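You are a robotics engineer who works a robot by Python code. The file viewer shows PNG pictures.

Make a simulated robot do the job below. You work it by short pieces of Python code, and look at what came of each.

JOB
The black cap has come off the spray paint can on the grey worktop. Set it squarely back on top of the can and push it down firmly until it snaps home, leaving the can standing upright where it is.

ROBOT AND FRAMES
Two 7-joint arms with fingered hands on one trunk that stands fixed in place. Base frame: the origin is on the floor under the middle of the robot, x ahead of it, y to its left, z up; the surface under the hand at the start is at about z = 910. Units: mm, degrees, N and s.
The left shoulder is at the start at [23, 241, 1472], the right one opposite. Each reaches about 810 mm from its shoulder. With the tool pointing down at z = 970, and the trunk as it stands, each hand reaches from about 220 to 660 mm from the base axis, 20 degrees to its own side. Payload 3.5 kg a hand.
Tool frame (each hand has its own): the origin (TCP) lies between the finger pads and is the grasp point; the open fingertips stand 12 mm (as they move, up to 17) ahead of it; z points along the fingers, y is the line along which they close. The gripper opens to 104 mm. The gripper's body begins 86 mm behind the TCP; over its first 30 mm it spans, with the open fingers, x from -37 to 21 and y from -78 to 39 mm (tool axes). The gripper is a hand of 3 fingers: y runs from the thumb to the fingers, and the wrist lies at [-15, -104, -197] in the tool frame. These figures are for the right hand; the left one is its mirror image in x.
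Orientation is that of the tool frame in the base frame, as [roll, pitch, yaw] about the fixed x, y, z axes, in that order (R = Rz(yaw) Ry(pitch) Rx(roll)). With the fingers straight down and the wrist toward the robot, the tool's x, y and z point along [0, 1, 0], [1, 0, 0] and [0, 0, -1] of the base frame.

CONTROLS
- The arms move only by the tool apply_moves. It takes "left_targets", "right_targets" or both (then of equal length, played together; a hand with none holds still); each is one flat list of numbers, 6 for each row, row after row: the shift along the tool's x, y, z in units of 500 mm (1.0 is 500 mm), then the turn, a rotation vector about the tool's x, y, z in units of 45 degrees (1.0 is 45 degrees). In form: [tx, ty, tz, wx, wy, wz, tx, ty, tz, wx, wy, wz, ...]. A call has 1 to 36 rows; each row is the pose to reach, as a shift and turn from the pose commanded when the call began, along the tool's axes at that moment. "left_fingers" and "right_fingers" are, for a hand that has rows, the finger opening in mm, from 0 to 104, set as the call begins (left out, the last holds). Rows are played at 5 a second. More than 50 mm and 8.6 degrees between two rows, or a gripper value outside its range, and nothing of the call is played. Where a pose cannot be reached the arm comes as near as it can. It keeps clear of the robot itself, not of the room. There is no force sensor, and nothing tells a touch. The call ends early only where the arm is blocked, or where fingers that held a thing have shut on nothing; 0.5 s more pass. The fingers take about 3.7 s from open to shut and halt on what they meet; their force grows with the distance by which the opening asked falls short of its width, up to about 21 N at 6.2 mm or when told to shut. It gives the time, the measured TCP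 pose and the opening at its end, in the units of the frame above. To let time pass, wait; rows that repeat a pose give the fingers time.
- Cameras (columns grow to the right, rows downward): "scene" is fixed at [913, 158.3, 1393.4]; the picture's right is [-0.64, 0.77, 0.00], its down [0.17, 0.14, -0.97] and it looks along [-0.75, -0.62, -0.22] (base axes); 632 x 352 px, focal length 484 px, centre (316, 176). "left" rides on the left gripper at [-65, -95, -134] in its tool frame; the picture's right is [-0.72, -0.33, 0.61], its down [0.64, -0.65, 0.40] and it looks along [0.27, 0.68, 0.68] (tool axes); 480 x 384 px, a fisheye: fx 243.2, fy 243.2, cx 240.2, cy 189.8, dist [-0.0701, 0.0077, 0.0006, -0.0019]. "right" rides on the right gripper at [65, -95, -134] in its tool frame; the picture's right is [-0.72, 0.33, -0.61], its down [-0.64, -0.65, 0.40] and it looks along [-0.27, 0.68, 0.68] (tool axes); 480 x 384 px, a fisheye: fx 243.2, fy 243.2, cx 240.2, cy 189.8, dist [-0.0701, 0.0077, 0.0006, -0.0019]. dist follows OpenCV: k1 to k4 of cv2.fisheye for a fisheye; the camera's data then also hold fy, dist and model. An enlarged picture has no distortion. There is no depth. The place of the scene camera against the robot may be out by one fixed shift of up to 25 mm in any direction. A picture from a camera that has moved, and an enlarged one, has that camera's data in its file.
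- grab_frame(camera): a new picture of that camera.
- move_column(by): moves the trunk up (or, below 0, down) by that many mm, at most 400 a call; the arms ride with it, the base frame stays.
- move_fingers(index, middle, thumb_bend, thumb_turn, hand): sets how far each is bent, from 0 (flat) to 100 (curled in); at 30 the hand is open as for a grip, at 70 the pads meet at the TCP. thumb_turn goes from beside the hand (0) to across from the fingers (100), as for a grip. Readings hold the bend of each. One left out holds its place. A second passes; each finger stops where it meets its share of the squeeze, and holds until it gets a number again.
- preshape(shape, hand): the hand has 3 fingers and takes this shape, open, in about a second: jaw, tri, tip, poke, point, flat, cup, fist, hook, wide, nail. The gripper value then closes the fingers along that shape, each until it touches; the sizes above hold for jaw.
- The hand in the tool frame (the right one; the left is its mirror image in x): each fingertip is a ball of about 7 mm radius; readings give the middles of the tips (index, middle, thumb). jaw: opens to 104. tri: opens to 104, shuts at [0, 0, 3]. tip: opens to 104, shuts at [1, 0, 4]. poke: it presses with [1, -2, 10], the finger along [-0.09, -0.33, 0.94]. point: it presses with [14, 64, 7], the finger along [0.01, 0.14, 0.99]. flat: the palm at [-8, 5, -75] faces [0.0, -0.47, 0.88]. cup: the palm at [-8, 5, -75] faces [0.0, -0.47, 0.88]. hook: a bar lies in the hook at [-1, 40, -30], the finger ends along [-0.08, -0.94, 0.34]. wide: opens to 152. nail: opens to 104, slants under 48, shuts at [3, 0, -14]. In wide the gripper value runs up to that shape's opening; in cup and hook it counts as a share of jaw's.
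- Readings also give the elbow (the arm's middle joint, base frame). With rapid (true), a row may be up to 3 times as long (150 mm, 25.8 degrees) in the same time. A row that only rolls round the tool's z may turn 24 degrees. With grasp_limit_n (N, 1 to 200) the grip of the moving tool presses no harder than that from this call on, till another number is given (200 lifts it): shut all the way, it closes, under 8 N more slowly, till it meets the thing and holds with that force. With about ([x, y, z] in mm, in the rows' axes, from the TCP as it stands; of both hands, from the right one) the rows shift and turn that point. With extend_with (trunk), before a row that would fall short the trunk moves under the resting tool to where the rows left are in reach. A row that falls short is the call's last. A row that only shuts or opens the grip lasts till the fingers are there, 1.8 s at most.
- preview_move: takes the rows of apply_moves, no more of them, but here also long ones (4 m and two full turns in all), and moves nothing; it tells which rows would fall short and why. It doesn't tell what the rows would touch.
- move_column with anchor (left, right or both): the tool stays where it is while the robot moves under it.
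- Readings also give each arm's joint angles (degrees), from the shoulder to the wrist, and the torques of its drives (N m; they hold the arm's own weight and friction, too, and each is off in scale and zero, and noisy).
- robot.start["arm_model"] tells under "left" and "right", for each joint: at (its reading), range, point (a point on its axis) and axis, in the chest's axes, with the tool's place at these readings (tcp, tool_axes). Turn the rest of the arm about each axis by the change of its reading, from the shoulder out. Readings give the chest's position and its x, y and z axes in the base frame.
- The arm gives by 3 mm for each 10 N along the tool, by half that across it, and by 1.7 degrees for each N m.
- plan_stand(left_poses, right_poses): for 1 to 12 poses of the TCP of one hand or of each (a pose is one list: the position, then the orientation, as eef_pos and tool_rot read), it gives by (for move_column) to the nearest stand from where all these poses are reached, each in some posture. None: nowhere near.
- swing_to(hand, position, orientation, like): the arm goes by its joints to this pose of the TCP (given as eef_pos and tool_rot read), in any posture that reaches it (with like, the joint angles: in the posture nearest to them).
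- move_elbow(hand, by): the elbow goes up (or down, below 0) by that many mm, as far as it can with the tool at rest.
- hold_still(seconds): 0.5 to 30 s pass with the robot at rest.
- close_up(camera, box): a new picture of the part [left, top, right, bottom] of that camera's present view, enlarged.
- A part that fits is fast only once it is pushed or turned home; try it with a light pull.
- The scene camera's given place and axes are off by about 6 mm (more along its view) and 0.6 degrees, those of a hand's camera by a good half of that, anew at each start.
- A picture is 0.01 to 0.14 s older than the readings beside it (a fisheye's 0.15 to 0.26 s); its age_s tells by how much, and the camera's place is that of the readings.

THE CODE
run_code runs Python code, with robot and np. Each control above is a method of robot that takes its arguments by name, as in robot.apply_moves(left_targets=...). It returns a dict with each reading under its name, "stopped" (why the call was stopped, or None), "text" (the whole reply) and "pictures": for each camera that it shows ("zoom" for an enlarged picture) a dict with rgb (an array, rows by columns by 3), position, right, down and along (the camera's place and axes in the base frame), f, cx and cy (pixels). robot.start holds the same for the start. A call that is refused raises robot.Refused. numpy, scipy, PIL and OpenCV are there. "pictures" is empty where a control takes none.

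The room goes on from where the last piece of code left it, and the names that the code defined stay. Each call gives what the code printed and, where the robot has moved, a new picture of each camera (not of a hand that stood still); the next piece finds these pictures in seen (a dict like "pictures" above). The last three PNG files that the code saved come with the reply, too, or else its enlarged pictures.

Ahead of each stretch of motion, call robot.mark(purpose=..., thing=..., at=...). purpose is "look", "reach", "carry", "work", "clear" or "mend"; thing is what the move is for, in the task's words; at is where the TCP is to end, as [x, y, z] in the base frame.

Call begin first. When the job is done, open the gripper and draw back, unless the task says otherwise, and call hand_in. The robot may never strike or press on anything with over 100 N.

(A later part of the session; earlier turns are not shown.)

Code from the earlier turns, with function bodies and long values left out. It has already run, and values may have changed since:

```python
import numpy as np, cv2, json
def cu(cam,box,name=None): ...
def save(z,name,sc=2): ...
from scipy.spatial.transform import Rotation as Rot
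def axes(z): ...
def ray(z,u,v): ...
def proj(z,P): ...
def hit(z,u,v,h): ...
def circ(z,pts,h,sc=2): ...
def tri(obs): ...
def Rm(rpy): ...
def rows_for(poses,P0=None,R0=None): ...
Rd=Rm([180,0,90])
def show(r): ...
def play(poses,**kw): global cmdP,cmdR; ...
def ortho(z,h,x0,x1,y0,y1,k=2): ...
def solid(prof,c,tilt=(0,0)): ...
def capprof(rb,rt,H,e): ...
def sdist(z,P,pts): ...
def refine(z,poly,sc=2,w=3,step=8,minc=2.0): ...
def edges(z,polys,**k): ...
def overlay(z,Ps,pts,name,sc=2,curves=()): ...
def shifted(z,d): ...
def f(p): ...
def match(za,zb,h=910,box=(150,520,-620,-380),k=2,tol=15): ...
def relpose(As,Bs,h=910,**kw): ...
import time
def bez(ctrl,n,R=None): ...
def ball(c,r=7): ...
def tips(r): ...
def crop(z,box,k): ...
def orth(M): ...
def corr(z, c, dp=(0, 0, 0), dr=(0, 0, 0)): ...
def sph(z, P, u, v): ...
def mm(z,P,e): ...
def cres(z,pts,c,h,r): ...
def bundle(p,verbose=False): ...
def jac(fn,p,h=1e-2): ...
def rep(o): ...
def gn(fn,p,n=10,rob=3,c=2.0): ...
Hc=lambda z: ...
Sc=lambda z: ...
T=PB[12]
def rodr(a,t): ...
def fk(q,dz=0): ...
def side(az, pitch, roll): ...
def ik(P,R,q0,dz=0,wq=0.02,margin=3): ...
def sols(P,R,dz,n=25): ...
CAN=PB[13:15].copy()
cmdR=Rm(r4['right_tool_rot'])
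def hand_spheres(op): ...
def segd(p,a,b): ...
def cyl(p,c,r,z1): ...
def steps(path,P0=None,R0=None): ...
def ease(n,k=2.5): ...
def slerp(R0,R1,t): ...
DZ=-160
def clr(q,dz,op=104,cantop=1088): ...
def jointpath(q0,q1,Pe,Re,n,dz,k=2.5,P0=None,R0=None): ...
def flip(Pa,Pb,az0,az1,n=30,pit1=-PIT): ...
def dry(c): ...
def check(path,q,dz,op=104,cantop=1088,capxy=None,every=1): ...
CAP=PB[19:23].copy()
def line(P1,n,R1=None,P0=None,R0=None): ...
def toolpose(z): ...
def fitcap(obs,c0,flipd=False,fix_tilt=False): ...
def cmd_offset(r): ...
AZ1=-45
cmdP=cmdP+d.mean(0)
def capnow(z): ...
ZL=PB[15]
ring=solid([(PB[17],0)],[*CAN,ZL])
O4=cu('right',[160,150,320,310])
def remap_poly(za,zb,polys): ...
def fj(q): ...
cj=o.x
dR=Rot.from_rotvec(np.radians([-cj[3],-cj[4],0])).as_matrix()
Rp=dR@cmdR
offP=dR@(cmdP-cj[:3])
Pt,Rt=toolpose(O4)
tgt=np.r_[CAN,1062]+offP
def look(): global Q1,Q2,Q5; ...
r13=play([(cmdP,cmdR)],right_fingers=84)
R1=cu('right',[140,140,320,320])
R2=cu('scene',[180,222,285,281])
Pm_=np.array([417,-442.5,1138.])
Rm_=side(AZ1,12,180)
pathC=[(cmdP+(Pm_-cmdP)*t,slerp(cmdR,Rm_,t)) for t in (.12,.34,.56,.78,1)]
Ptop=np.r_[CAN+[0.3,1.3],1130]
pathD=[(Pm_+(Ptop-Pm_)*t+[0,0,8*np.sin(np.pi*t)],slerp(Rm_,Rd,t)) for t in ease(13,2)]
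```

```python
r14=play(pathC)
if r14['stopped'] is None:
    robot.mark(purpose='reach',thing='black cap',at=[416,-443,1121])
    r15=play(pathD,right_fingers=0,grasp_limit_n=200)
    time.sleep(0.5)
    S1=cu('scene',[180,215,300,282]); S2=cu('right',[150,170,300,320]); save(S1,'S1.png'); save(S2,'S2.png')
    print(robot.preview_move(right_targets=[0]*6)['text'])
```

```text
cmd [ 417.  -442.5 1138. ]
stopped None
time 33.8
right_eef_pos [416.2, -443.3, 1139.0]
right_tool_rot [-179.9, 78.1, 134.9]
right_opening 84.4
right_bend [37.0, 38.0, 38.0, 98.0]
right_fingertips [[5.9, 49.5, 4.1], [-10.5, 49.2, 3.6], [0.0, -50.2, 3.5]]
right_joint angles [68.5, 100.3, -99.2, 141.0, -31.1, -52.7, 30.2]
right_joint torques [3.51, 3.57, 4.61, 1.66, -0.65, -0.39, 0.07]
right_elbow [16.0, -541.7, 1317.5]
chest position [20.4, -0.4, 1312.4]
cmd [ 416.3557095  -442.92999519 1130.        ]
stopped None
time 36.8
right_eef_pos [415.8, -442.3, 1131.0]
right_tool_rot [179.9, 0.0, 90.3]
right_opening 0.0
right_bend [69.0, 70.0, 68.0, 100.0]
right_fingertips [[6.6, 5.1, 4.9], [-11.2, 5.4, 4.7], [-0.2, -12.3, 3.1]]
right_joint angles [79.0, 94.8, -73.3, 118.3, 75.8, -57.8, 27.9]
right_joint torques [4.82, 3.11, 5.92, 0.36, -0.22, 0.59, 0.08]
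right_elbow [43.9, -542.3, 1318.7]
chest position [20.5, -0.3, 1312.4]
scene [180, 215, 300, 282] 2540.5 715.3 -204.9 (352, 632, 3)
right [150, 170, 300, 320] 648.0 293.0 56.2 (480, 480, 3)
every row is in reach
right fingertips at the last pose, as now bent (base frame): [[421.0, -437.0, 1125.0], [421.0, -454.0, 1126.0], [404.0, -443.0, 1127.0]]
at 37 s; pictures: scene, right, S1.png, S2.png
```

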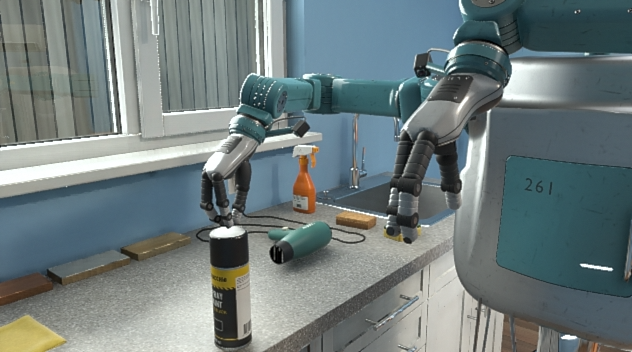

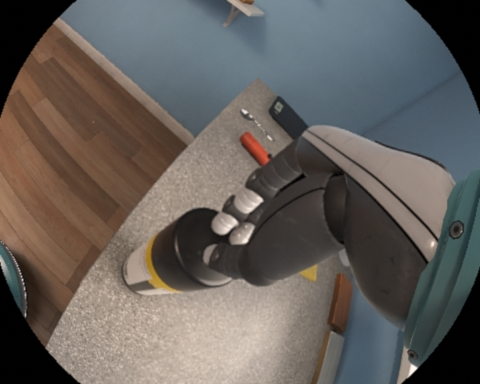

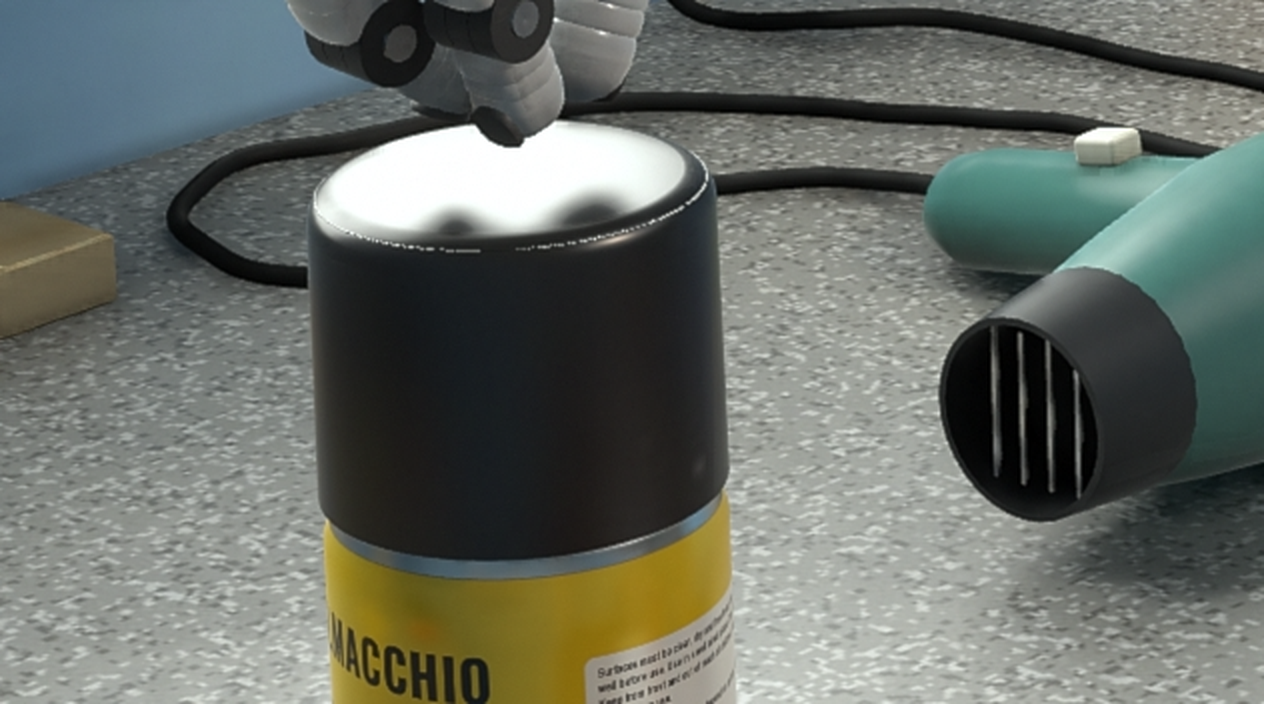

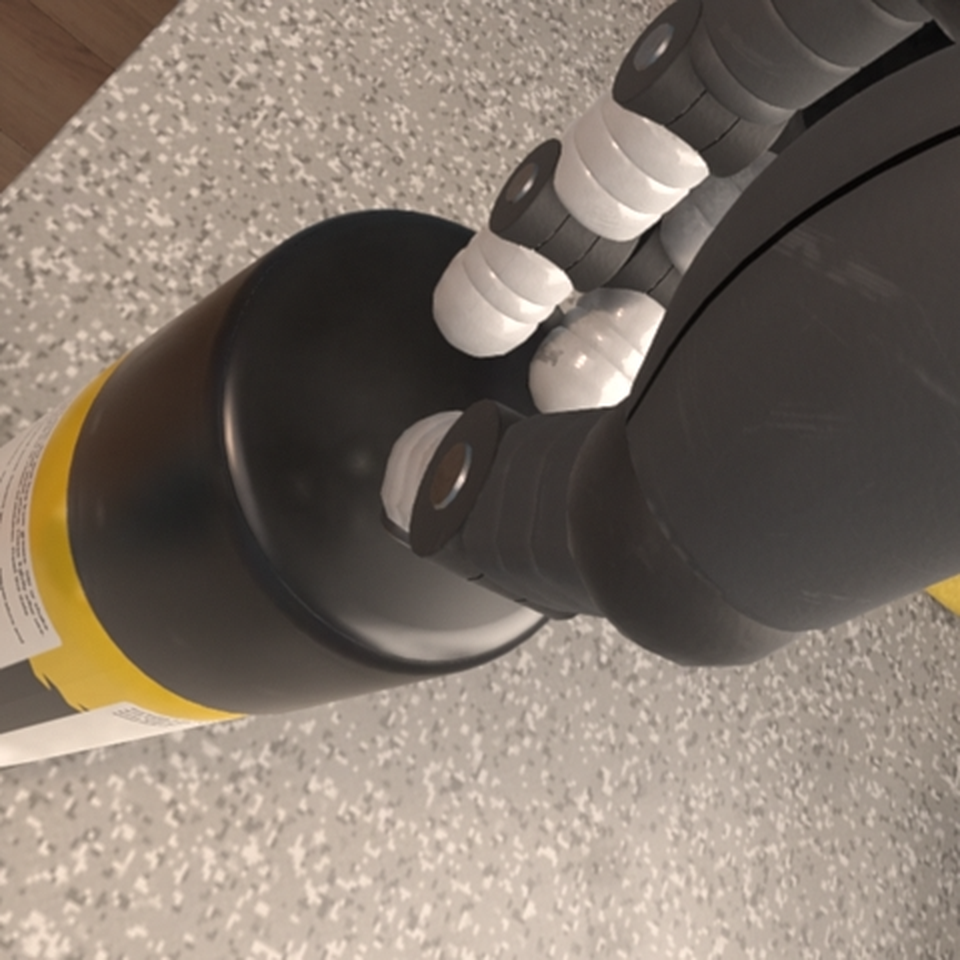

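```python
def force(r,ref):
    p,R,J,A=fk(r['right_joint angles'],DZ); Jv=np.cross(A,p+R[:,2]*11-J)/1000
    dt=np.array(r['right_joint torques'])-np.array(ref['right_joint torques']); w=np.array([1,1,1,1.5,3,3,3])
    return (-np.linalg.lstsq(Jv*w[:,None],dt*w,rcond=None)[0]).round(1)
def look2(r):
    global U1,U2
    time.sleep(0.3)
    U1=cu('scene',[180,215,300,282]); U2=cu('scene',[140,150,340,352]); save(U1,'U1.png'); save(U2,'U2.png'); print('force on hand',force(r,r15))
robot.mark(purpose='work',thing='black cap',at=[416,-443,1116])
P_=cmdP.copy()
r16=play([(np.r_[P_[:2],z],Rd) for z in (1127,1123.5,1121,1119,1117,1115,1113)])
look2(r16)
```

```text
cmd [ 416.3557095  -442.92999519 1113.        ]
stopped None
time 38.7
right_eef_pos [417.0, -441.7, 1119.9]
right_tool_rot [179.4, 0.0, 90.3]
right_opening 0.0
right_bend [72.0, 72.0, 69.0, 100.0]
right_fingertips [[4.0, 1.1, 1.7], [-11.1, 0.9, 3.2], [-2.7, -4.0, -0.1]]
right_joint angles [77.5, 94.7, -74.4, 118.2, 74.1, -55.3, 28.8]
right_joint torques [1.78, 2.49, 2.25, 0.26, -0.14, -0.6, -0.14]
right_elbow [44.1, -541.6, 1317.8]
chest position [20.8, -0.1, 1312.9]
scene [180, 215, 300, 282] 2540.5 715.3 -204.9 (352, 632, 3)
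scene [140, 150, 340, 352] 842.6 448.4 45.3 (352, 632, 3)
force on hand [0.1 0.8 8.9]
at 39 s; pictures: scene, right, U1.png, U2.png
```

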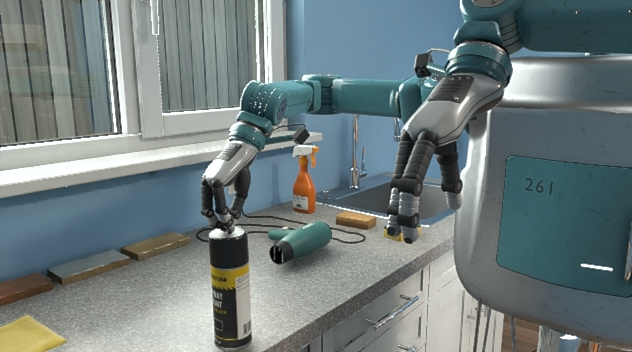

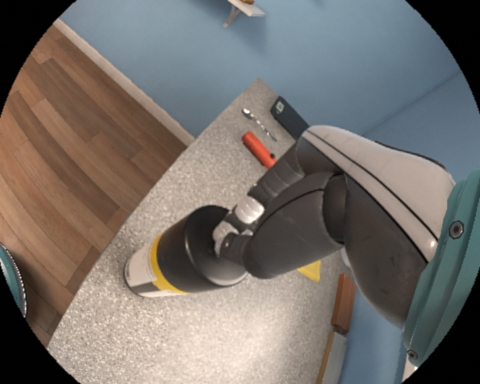

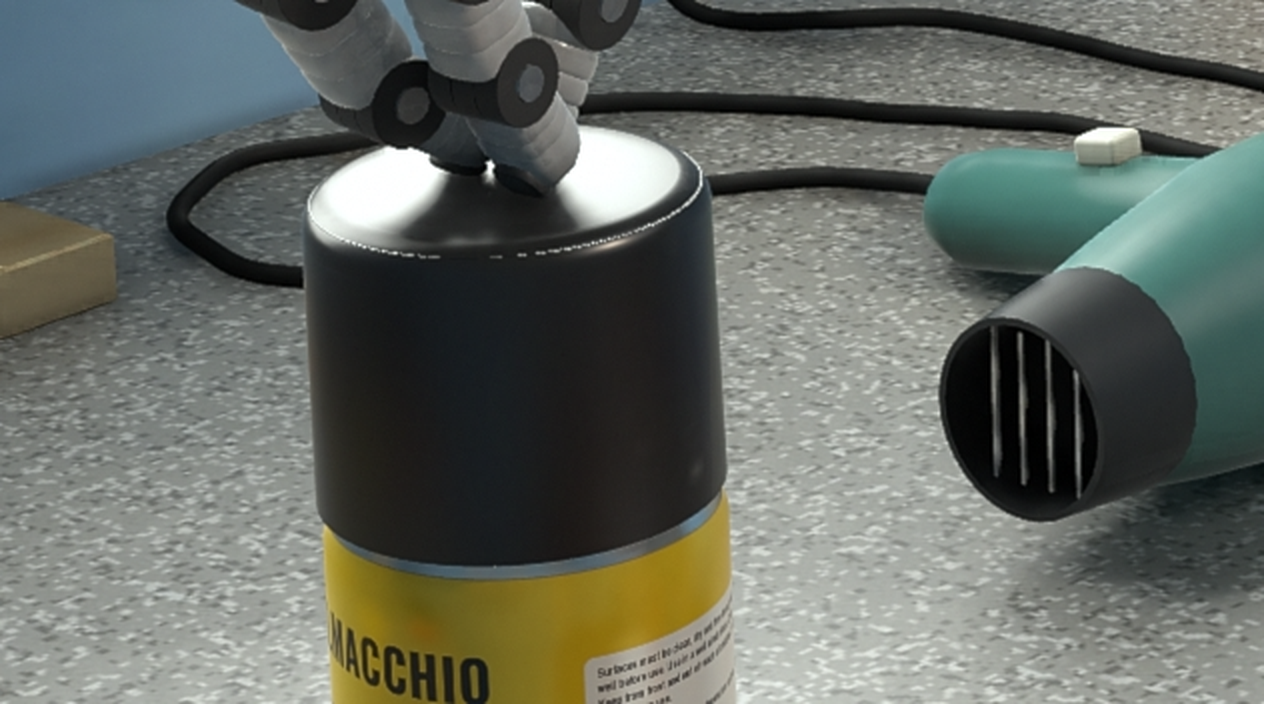

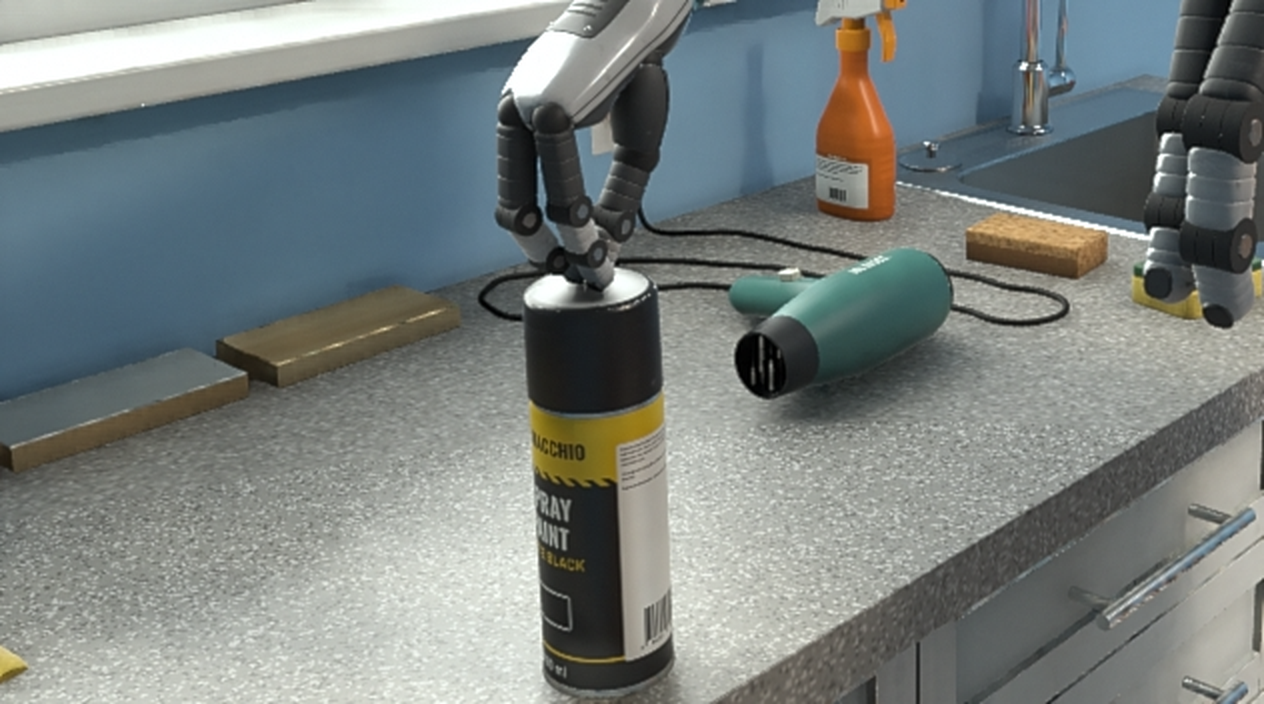

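```python
r17=play([(np.r_[P_[:2],z],Rd) for z in (1111,1109,1107)])
look2(r17)
```

```text
cmd [ 416.3557095  -442.92999519 1107.        ]
stopped None
time 39.6
right_eef_pos [416.4, -442.0, 1119.7]
right_tool_rot [179.1, 0.2, 90.2]
right_opening 0.0
right_bend [72.0, 72.0, 72.0, 100.0]
right_fingertips [[5.6, 0.4, 3.0], [-11.1, 0.9, 3.2], [-2.5, -3.0, 0.7]]
right_joint angles [77.2, 94.9, -74.5, 118.3, 73.4, -54.7, 29.1]
right_joint torques [-2.04, -0.05, -1.44, 1.06, 0.78, -0.93, -0.04]
right_elbow [43.8, -543.1, 1320.5]
chest position [18.0, 0.9, 1312.8]
scene [180, 215, 300, 282] 2540.5 715.3 -204.9 (352, 632, 3)
scene [140, 150, 340, 352] 842.6 448.4 45.3 (352, 632, 3)
force on hand [-2.7 -2.6 19.8]
at 40 s; pictures: scene, U1.png, U2.png
```

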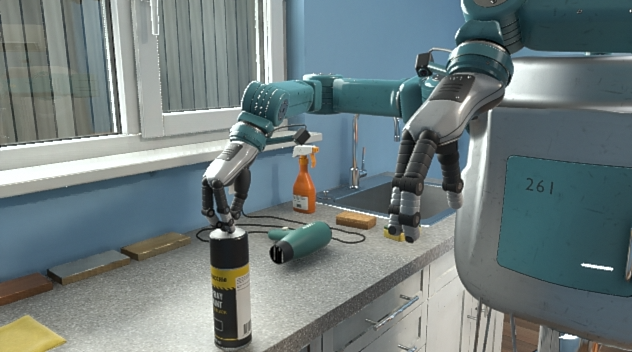

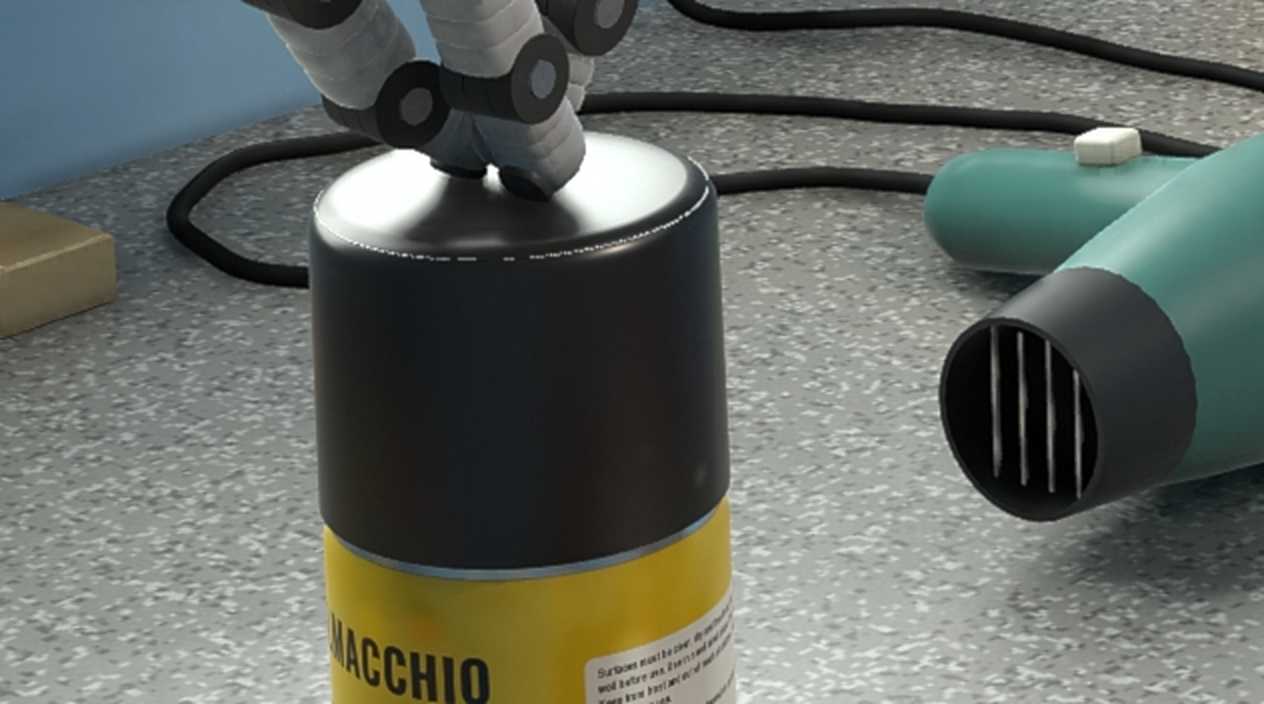

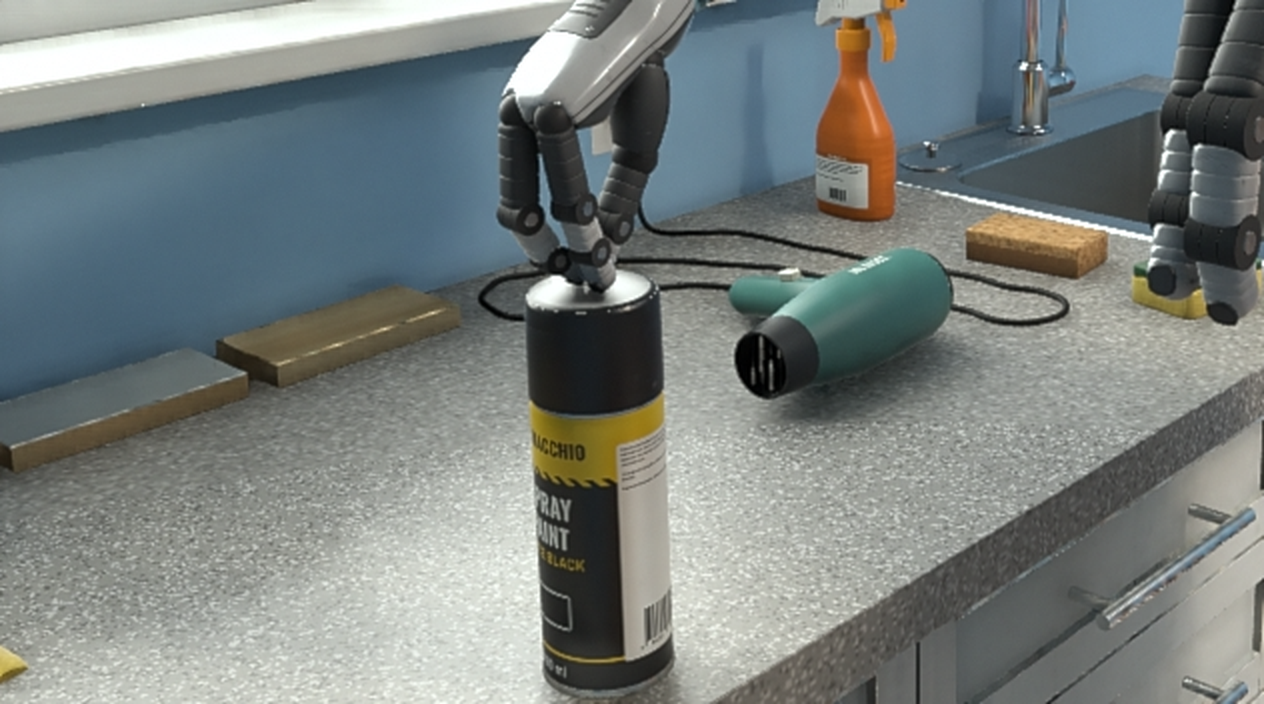

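```python
U17=U1
r18=play([(np.r_[P_[:2],z],Rd) for z in (1105,1103,1101)])
look2(r18)
def gap(z):
    im=z['rgb'].astype(float); out=[]
    for u in (175,200,235,265,300,330,352):
        col=im[:,u-1:u+2].mean(1); yel=col[:,0]-col[:,2]; v0=235+np.argmax(yel[235:]>0.5*yel[235:310].max())
        a=yel[v0-4:v0+5]; a=(a-a[0])/(a[-1]-a[0]); vy=v0+5-a.clip(0,1).sum()
        g=np.gradient(col[:,2])[v0-14:v0]; i=g.argmax(); w=g[max(i-1,0):i+2].clip(0); vc=v0-14+(np.arange(max(i-1,0),max(i-1,0)+len(w))@w)/w.sum()+.5
        out.append((vy,vy-vc))
    out=np.array(out); print('label row',out[:,0].round(1),'gap mm',(out[:,1]*0.335).round(2))
for z in (S1,U17,U1): gap(z)
```

```text
cmd [ 416.3557095  -442.92999519 1101.        ]
stopped None
time 40.6
right_eef_pos [416.4, -441.8, 1119.6]
right_tool_rot [178.6, 0.3, 90.2]
right_opening 0.0
right_bend [72.0, 72.0, 72.0, 100.0]
right_fingertips [[5.6, 0.4, 3.0], [-11.1, 0.9, 3.2], [-1.7, -2.3, 0.3]]
right_joint angles [76.9, 95.1, -74.5, 118.4, 73.0, -54.1, 29.3]
right_joint torques [-7.02, -1.35, -6.45, 1.35, 1.2, -1.73, -0.06]
right_elbow [43.3, -543.7, 1318.1]
chest position [18.6, 0.9, 1311.8]
scene [180, 215, 300, 282] 2540.5 715.3 -204.9 (352, 632, 3)
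scene [140, 150, 340, 352] 842.6 448.4 45.3 (352, 632, 3)
force on hand [-5.7 -3.6 33.5]
label row [275.7 285.4 289.7 289.2 284.  274.5 261.7] gap mm [2.5  3.01 3.14 3.2  3.31 3.24 2.8 ]
label row [276.1 285.8 290.5 289.5 284.3 274.8 262.2] gap mm [1.45 1.7  1.93 1.91 1.84 1.69 1.53]
label row [276.3 286.  290.7 289.7 284.5 275.  262.4] gap mm [1.4  1.77 1.96 1.81 1.76 1.63 1.57]
at 41 s; pictures: scene, U1.png, U2.png
```

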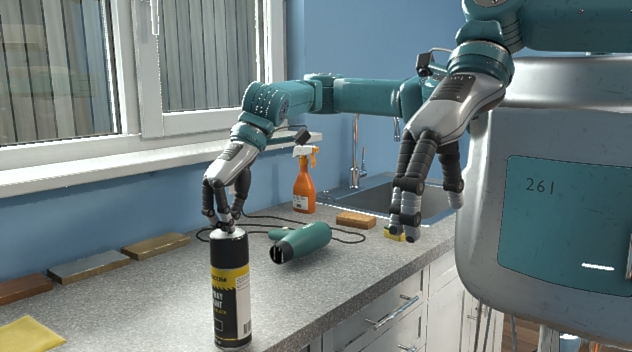

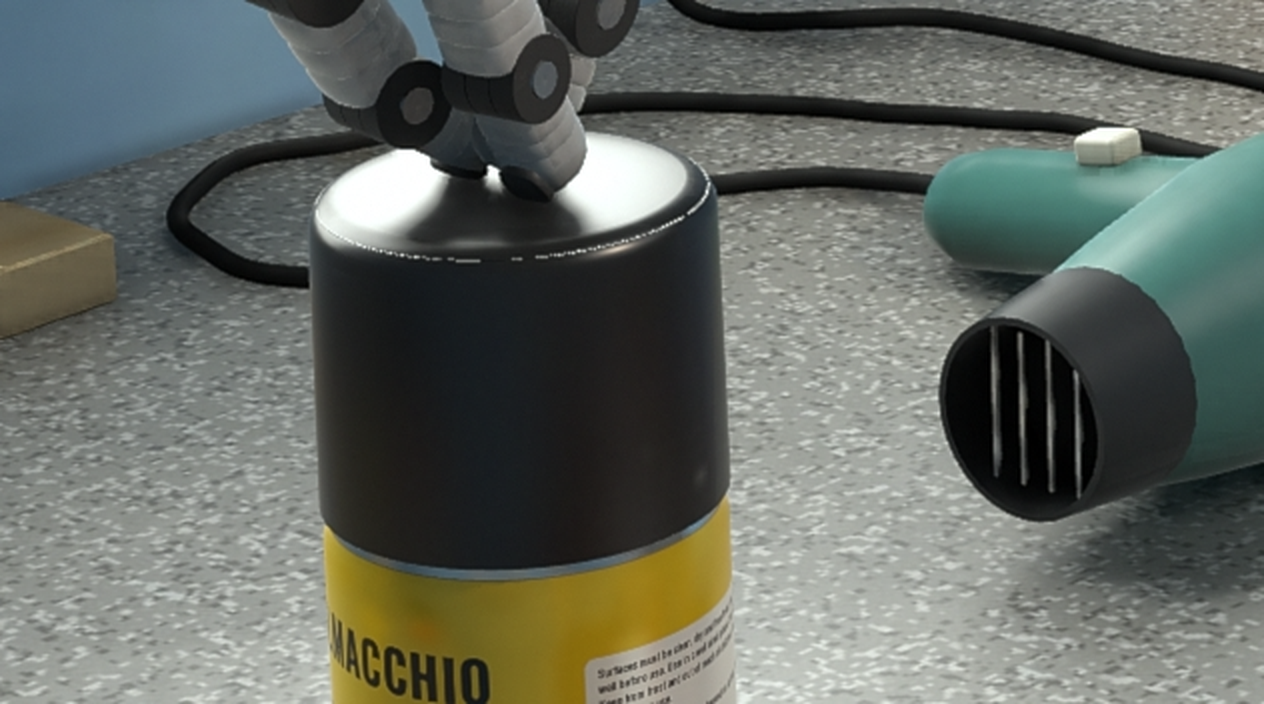

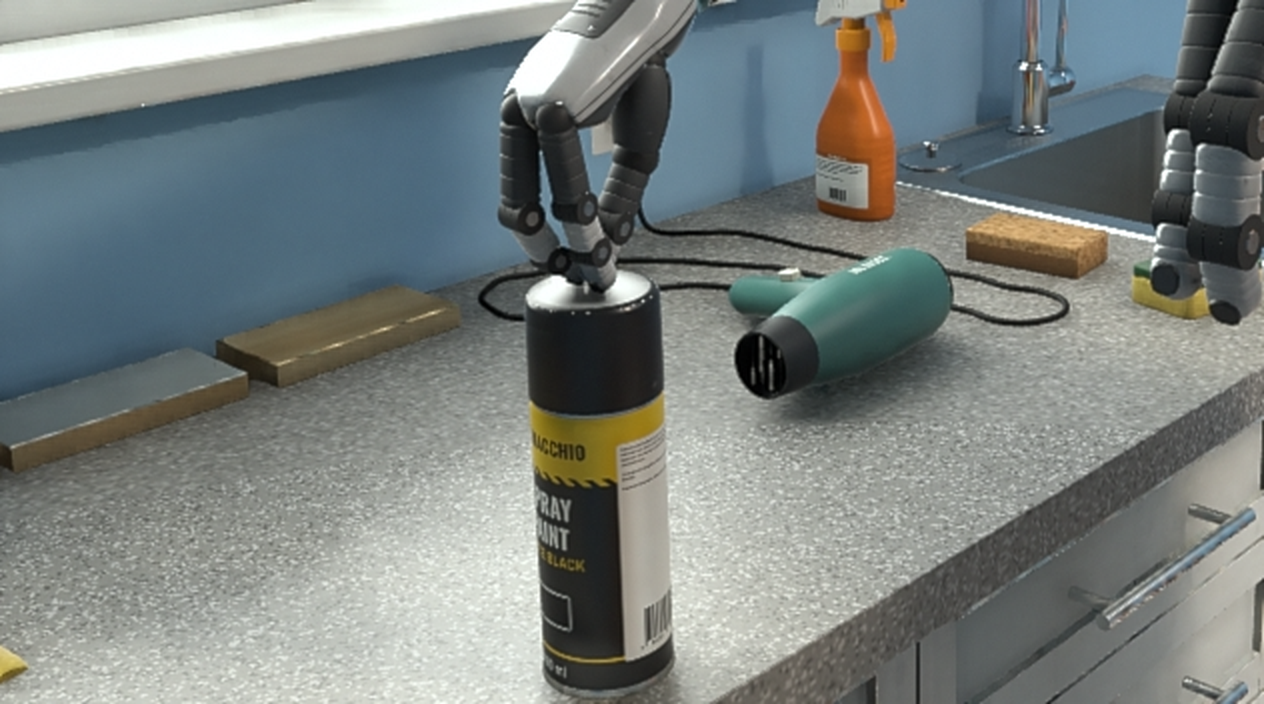

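```python
robot.mark(purpose='reach',thing='black cap',at=[418,-443,1092])
r19=play([(np.r_[P_[:2],z],Rd) for z in (1106,1113,1120,1126)])
r20=play([(np.array([P_[0]+1.5*t,P_[1],1126+5*np.sin(np.pi*t)-2*t]),Rd) for t in np.arange(1,14)/13],right_fingers=86)
look2(r20); gap(U1)
```

```text
cmd [ 416.3557095  -442.92999519 1126.        ]
stopped None
time 41.9
right_eef_pos [416.8, -443.1, 1125.5]
right_tool_rot [179.9, 0.1, 90.3]
right_opening 0.0
right_bend [71.0, 71.0, 73.0, 100.0]
right_fingertips [[7.1, 0.7, 2.8], [-10.3, 2.2, 4.0], [-1.7, -2.3, 0.3]]
right_joint angles [77.6, 94.9, -72.9, 118.3, 75.3, -56.9, 28.1]
right_joint torques [5.33, 2.86, 6.45, 0.1, -0.05, 0.44, -0.06]
right_elbow [42.2, -545.1, 1319.9]
chest position [20.8, -0.6, 1312.4]
cmd [ 417.8557095  -442.92999519 1124.        ]
stopped None
time 45.0
right_eef_pos [417.2, -443.6, 1124.9]
right_tool_rot [179.9, 0.1, 90.3]
right_opening 87.0
right_bend [37.0, 37.0, 37.0, 98.0]
right_fingertips [[6.3, 50.5, 3.8], [-10.9, 50.4, 3.7], [-0.3, -51.0, 3.1]]
right_joint angles [77.2, 94.8, -72.8, 118.0, 75.2, -56.7, 28.1]
right_joint torques [5.33, 2.66, 6.21, -0.2, -0.26, 0.49, 0.09]
right_elbow [42.2, -545.1, 1319.9]
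chest position [20.6, -0.7, 1312.5]
scene [180, 215, 300, 282] 2540.5 715.3 -204.9 (352, 632, 3)
scene [140, 150, 340, 352] 842.6 448.4 45.3 (352, 632, 3)
force on hand [-0.3  0.5 -0.3]
label row [276.  285.7 290.3 289.4 284.1 274.7 261.9] gap mm [1.46 1.77 1.92 1.91 1.84 1.73 1.51]
at 45 s; pictures: scene, right, U1.png, U2.png
```

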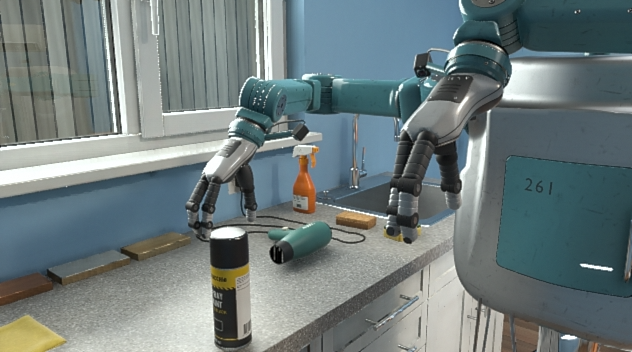

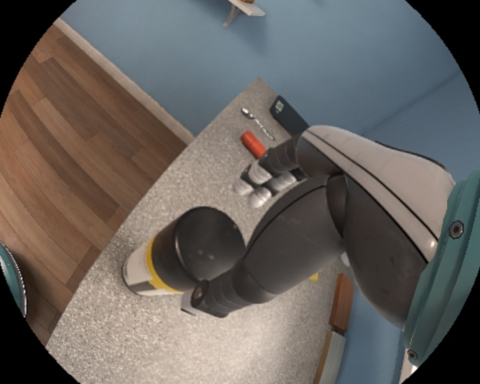

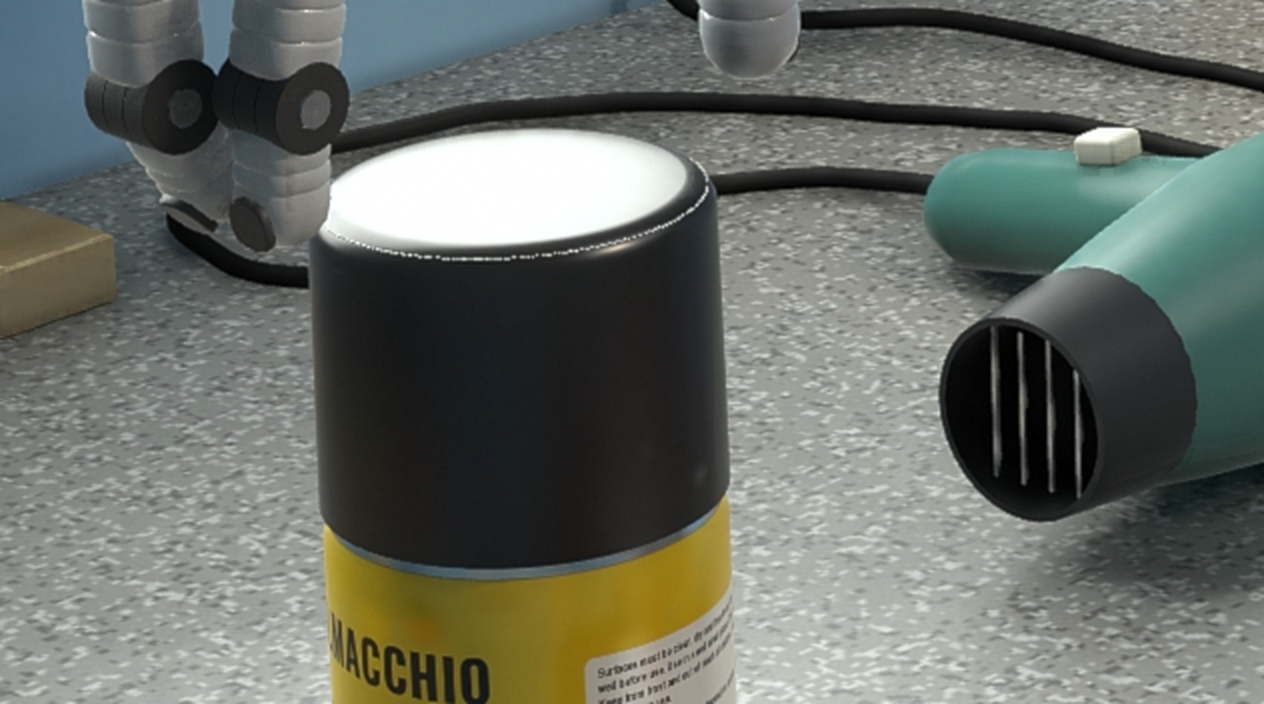

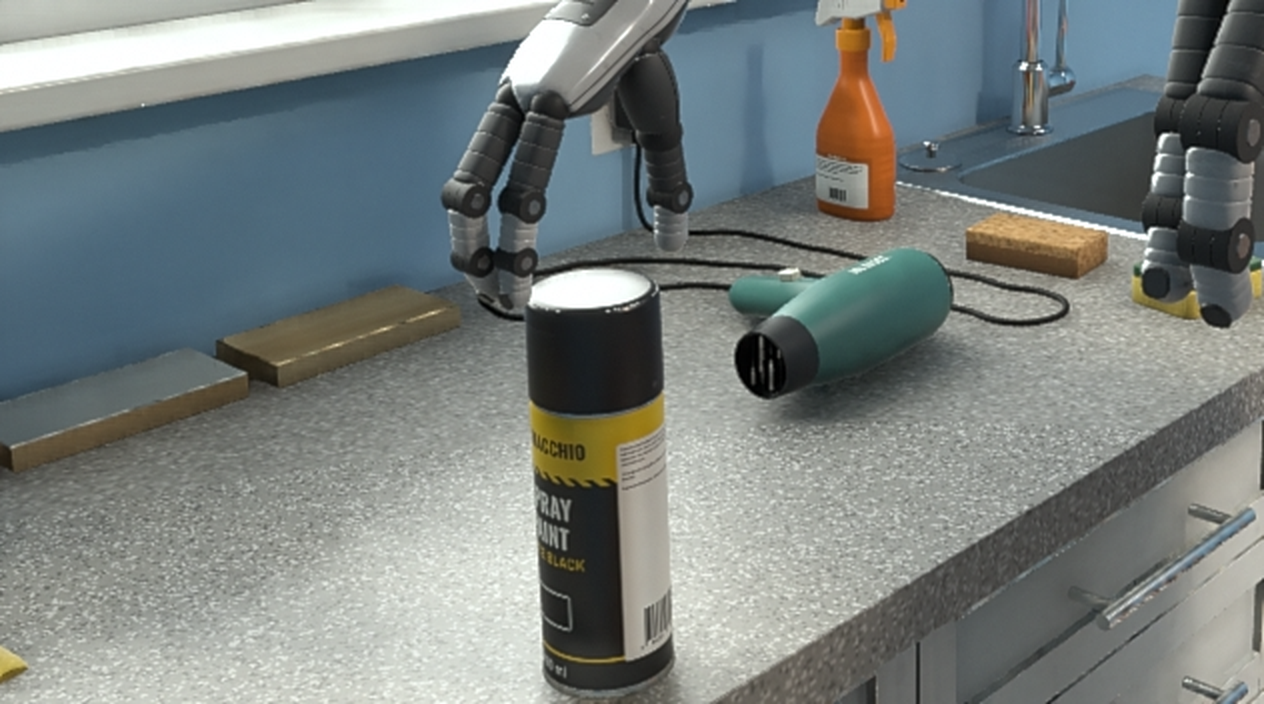

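```python
r21=play(line([418.4,-442.8,1096],4))
r22=play([(cmdP,cmdR)],right_fingers=0,grasp_limit_n=4)
look2(r22); gap(U1); U22=U1
if 58<r22['right_opening']<66:
    robot.mark(purpose='work',thing='black cap',at=[418,-443,1099])
    r23=play(line(cmdP+[0,0,3.5],3))
    look2(r23); gap(U1); print(force(r23,r22))
```

```text
cmd [ 418.4 -442.8 1096. ]
stopped None
time 46.2
right_eef_pos [417.9, -443.8, 1097.3]
right_tool_rot [179.9, 0.1, 90.3]
right_opening 87.0
right_bend [37.0, 37.0, 37.0, 98.0]
right_fingertips [[6.3, 50.5, 3.8], [-10.9, 50.4, 3.7], [-0.3, -51.0, 3.1]]
right_joint angles [74.2, 94.5, -75.4, 117.7, 71.5, -51.8, 29.9]
right_joint torques [5.11, 2.97, 5.98, 0.15, -0.25, 0.61, 0.06]
right_elbow [46.3, -543.6, 1316.7]
chest position [20.7, -0.7, 1312.5]
cmd [ 418.4 -442.8 1096. ]
stopped None
time 48.4
right_eef_pos [418.1, -443.8, 1097.0]
right_tool_rot [179.9, 0.1, 90.3]
right_opening 61.4
right_bend [48.0, 48.0, 45.0, 99.0]
right_fingertips [[5.8, 36.4, 3.6], [-10.3, 35.3, 4.4], [0.1, -41.1, 3.1]]
right_joint angles [74.2, 94.4, -75.5, 117.7, 71.5, -51.7, 29.9]
right_joint torques [5.04, 3.94, 5.99, 0.6, -0.06, 0.44, 0.01]
right_elbow [46.3, -543.6, 1316.7]
chest position [20.8, -0.7, 1312.5]
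scene [180, 215, 300, 282] 2540.5 715.3 -204.9 (352, 632, 3)
scene [140, 150, 340, 352] 842.6 448.4 45.3 (352, 632, 3)
force on hand [ 2.4  0.  -1.9]
label row [275.6 285.5 290.  289.2 284.1 274.6 262.2] gap mm [1.41 1.77 1.89 1.88 1.87 1.73 1.55]
cmd [ 418.4 -442.8 1099.5]
stopped None
time 49.2
right_eef_pos [419.0, -442.9, 1099.0]
right_tool_rot [180.0, 0.1, 90.3]
right_opening 61.0
right_bend [48.0, 49.0, 45.0, 99.0]
right_fingertips [[6.4, 35.1, 3.7], [-10.3, 35.3, 4.4], [0.1, -41.1, 3.1]]
right_joint angles [74.3, 94.4, -75.1, 117.9, 71.7, -52.3, 30.0]
right_joint torques [7.23, 3.35, 8.14, 0.13, -0.21, 0.82, 0.08]
right_elbow [47.9, -544.7, 1315.4]
chest position [20.9, -1.0, 1312.5]
scene [180, 215, 300, 282] 2540.5 715.3 -204.9 (352, 632, 3)
scene [140, 150, 340, 352] 842.6 448.4 45.3 (352, 632, 3)
force on hand [ 1.7  0.2 -6.2]
label row [270.1 281.7 286.8 286.5 281.5 272.9 261.7] gap mm [1.24 1.76 2.01 1.94 1.89 1.75 1.51]
[-0.8  0.2 -4.3]
at 49 s; pictures: scene, right, U1.png, U2.png
```

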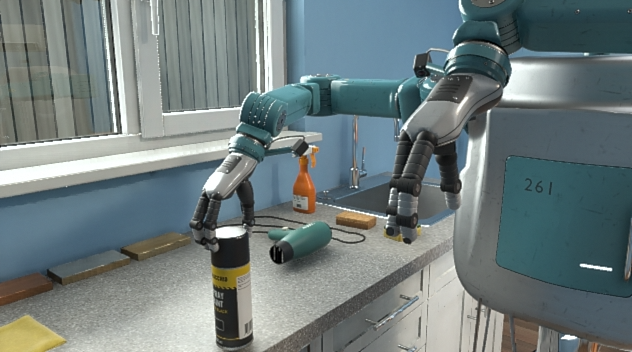

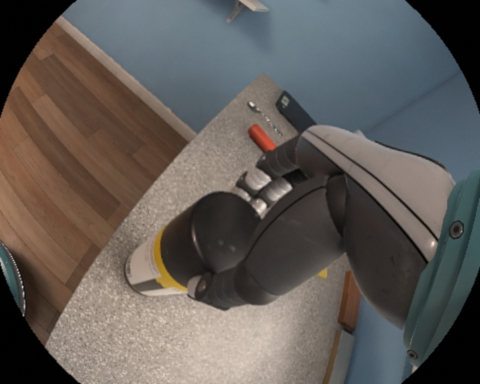

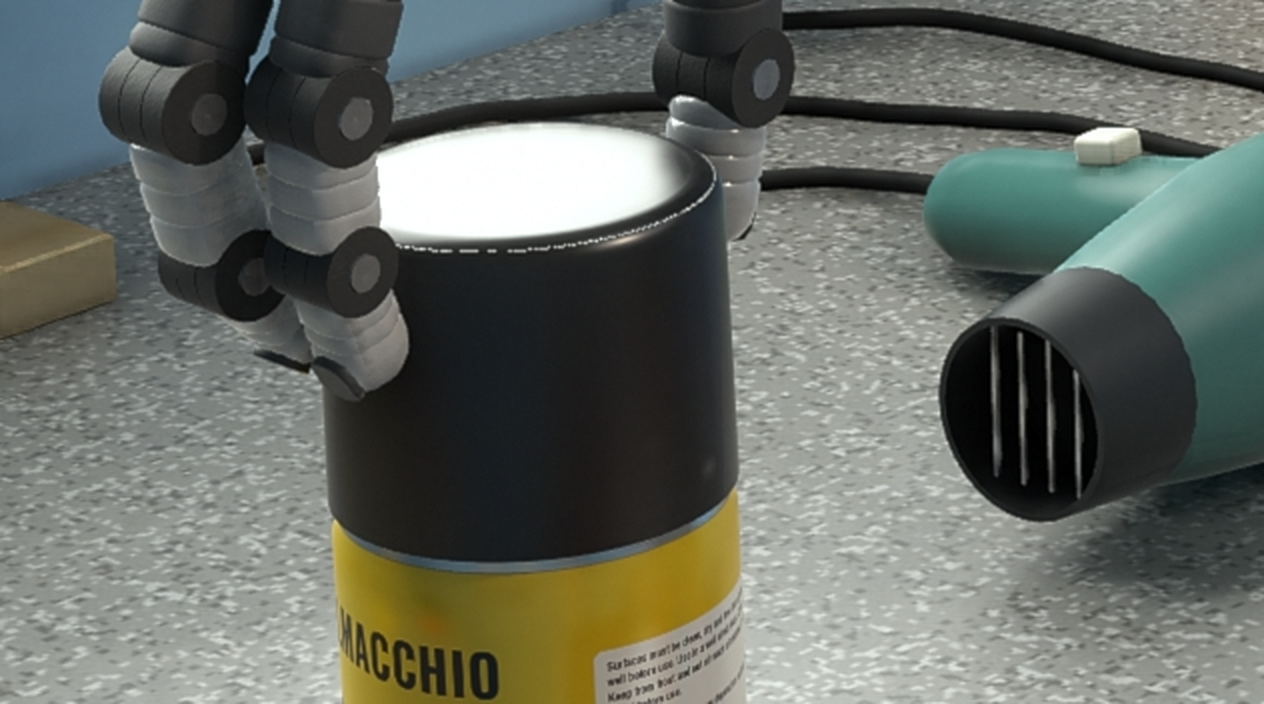

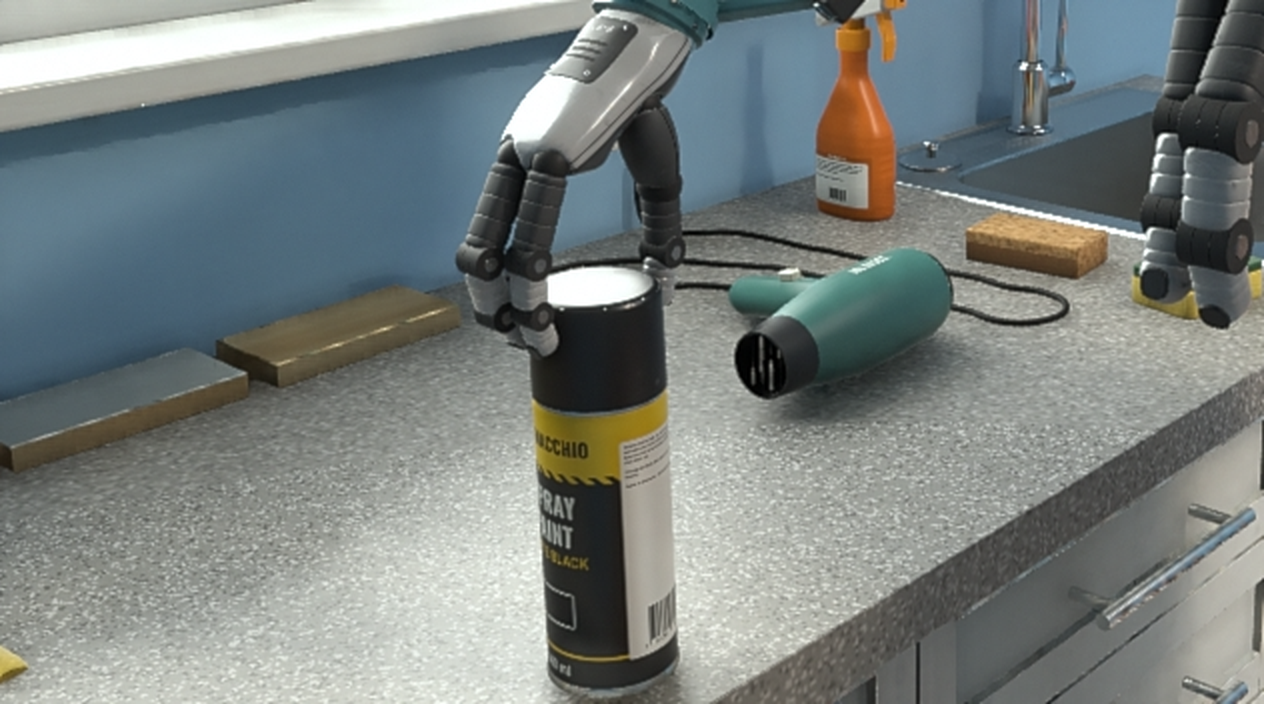

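```python
r24=play(line(cmdP+[0,0,-3.8],3))
robot.mark(purpose='clear',thing='spray paint can',at=[390,-443,1220])
r25=play([(cmdP,cmdR)],right_fingers=88)
if r25['right_opening']>80:
    r26=play(bez([cmdP,cmdP+[0,0,60],cmdP+[0,0,90],[390,-443,1220]],7),right_fingers=104)
    look2(r26); gap(U1)
    V=cu('scene',[150,215,330,352]); 
    overlay(Sc(V),[solid([(32.3,0),(32.1,142)],[*CAN,T]),solid(capprof(*CAP),[*CAN,ZL+1.8])],[],'V.png')
```

```text
cmd [ 418.4 -442.8 1095.7]
stopped None
time 50.4
right_eef_pos [420.1, -443.6, 1097.8]
right_tool_rot [179.9, 0.0, 90.3]
right_opening 60.8
right_bend [48.0, 49.0, 45.0, 99.0]
right_fingertips [[6.4, 35.1, 3.7], [-10.9, 34.2, 3.5], [0.1, -41.1, 3.1]]
right_joint angles [74.0, 94.3, -75.3, 117.5, 71.5, -51.7, 29.9]
right_joint torques [4.85, 3.24, 6.07, 0.49, -0.41, 0.35, 0.06]
right_elbow [47.9, -544.7, 1315.4]
chest position [20.5, -0.5, 1312.6]
cmd [ 418.4 -442.8 1095.7]
stopped None
time 51.7
right_eef_pos [419.7, -443.4, 1095.4]
right_tool_rot [179.9, 0.1, 90.3]
right_opening 89.3
right_bend [36.0, 36.0, 36.0, 98.0]
right_fingertips [[6.2, 51.1, 4.3], [-10.9, 51.1, 3.2], [0.3, -51.9, 3.4]]
right_joint angles [73.9, 94.2, -75.4, 117.5, 71.3, -51.7, 30.1]
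right_joint torques [5.52, 3.53, 6.21, 0.37, -0.12, 0.51, -0.03]
right_elbow [47.9, -544.7, 1315.4]
chest position [20.7, -0.7, 1312.5]
cmd [ 390. -443. 1220.]
stopped None
time 53.5
right_eef_pos [390.2, -442.4, 1220.9]
right_tool_rot [179.9, 0.1, 90.3]
right_opening 103.4
right_bend [31.0, 30.0, 30.0, 97.0]
right_fingertips [[5.4, 56.6, 2.7], [-10.8, 58.6, 4.4], [0.1, -59.9, 2.2]]
right_joint angles [89.6, 96.0, -64.5, 119.2, 86.0, -74.6, 24.3]
right_joint torques [4.22, 0.82, 5.98, -0.47, -0.12, 0.54, 0.0]
right_elbow [33.0, -542.9, 1325.0]
chest position [21.3, -0.3, 1311.8]
scene [180, 215, 300, 282] 2540.5 715.3 -204.9 (352, 632, 3)
scene [140, 150, 340, 352] 842.6 448.4 45.3 (352, 632, 3)
force on hand [-2.3 -0.5  2.1]
label row [273.7 285.  290.6 290.2 285.3 276.7 265.3] gap mm [1.33 1.78 1.99 1.92 1.87 1.73 1.6 ]
scene [150, 215, 330, 352] 1242.4 511.3 -100.2 (352, 632, 3)
at 54 s; pictures: scene, right, U1.png, U2.png, V.png
```

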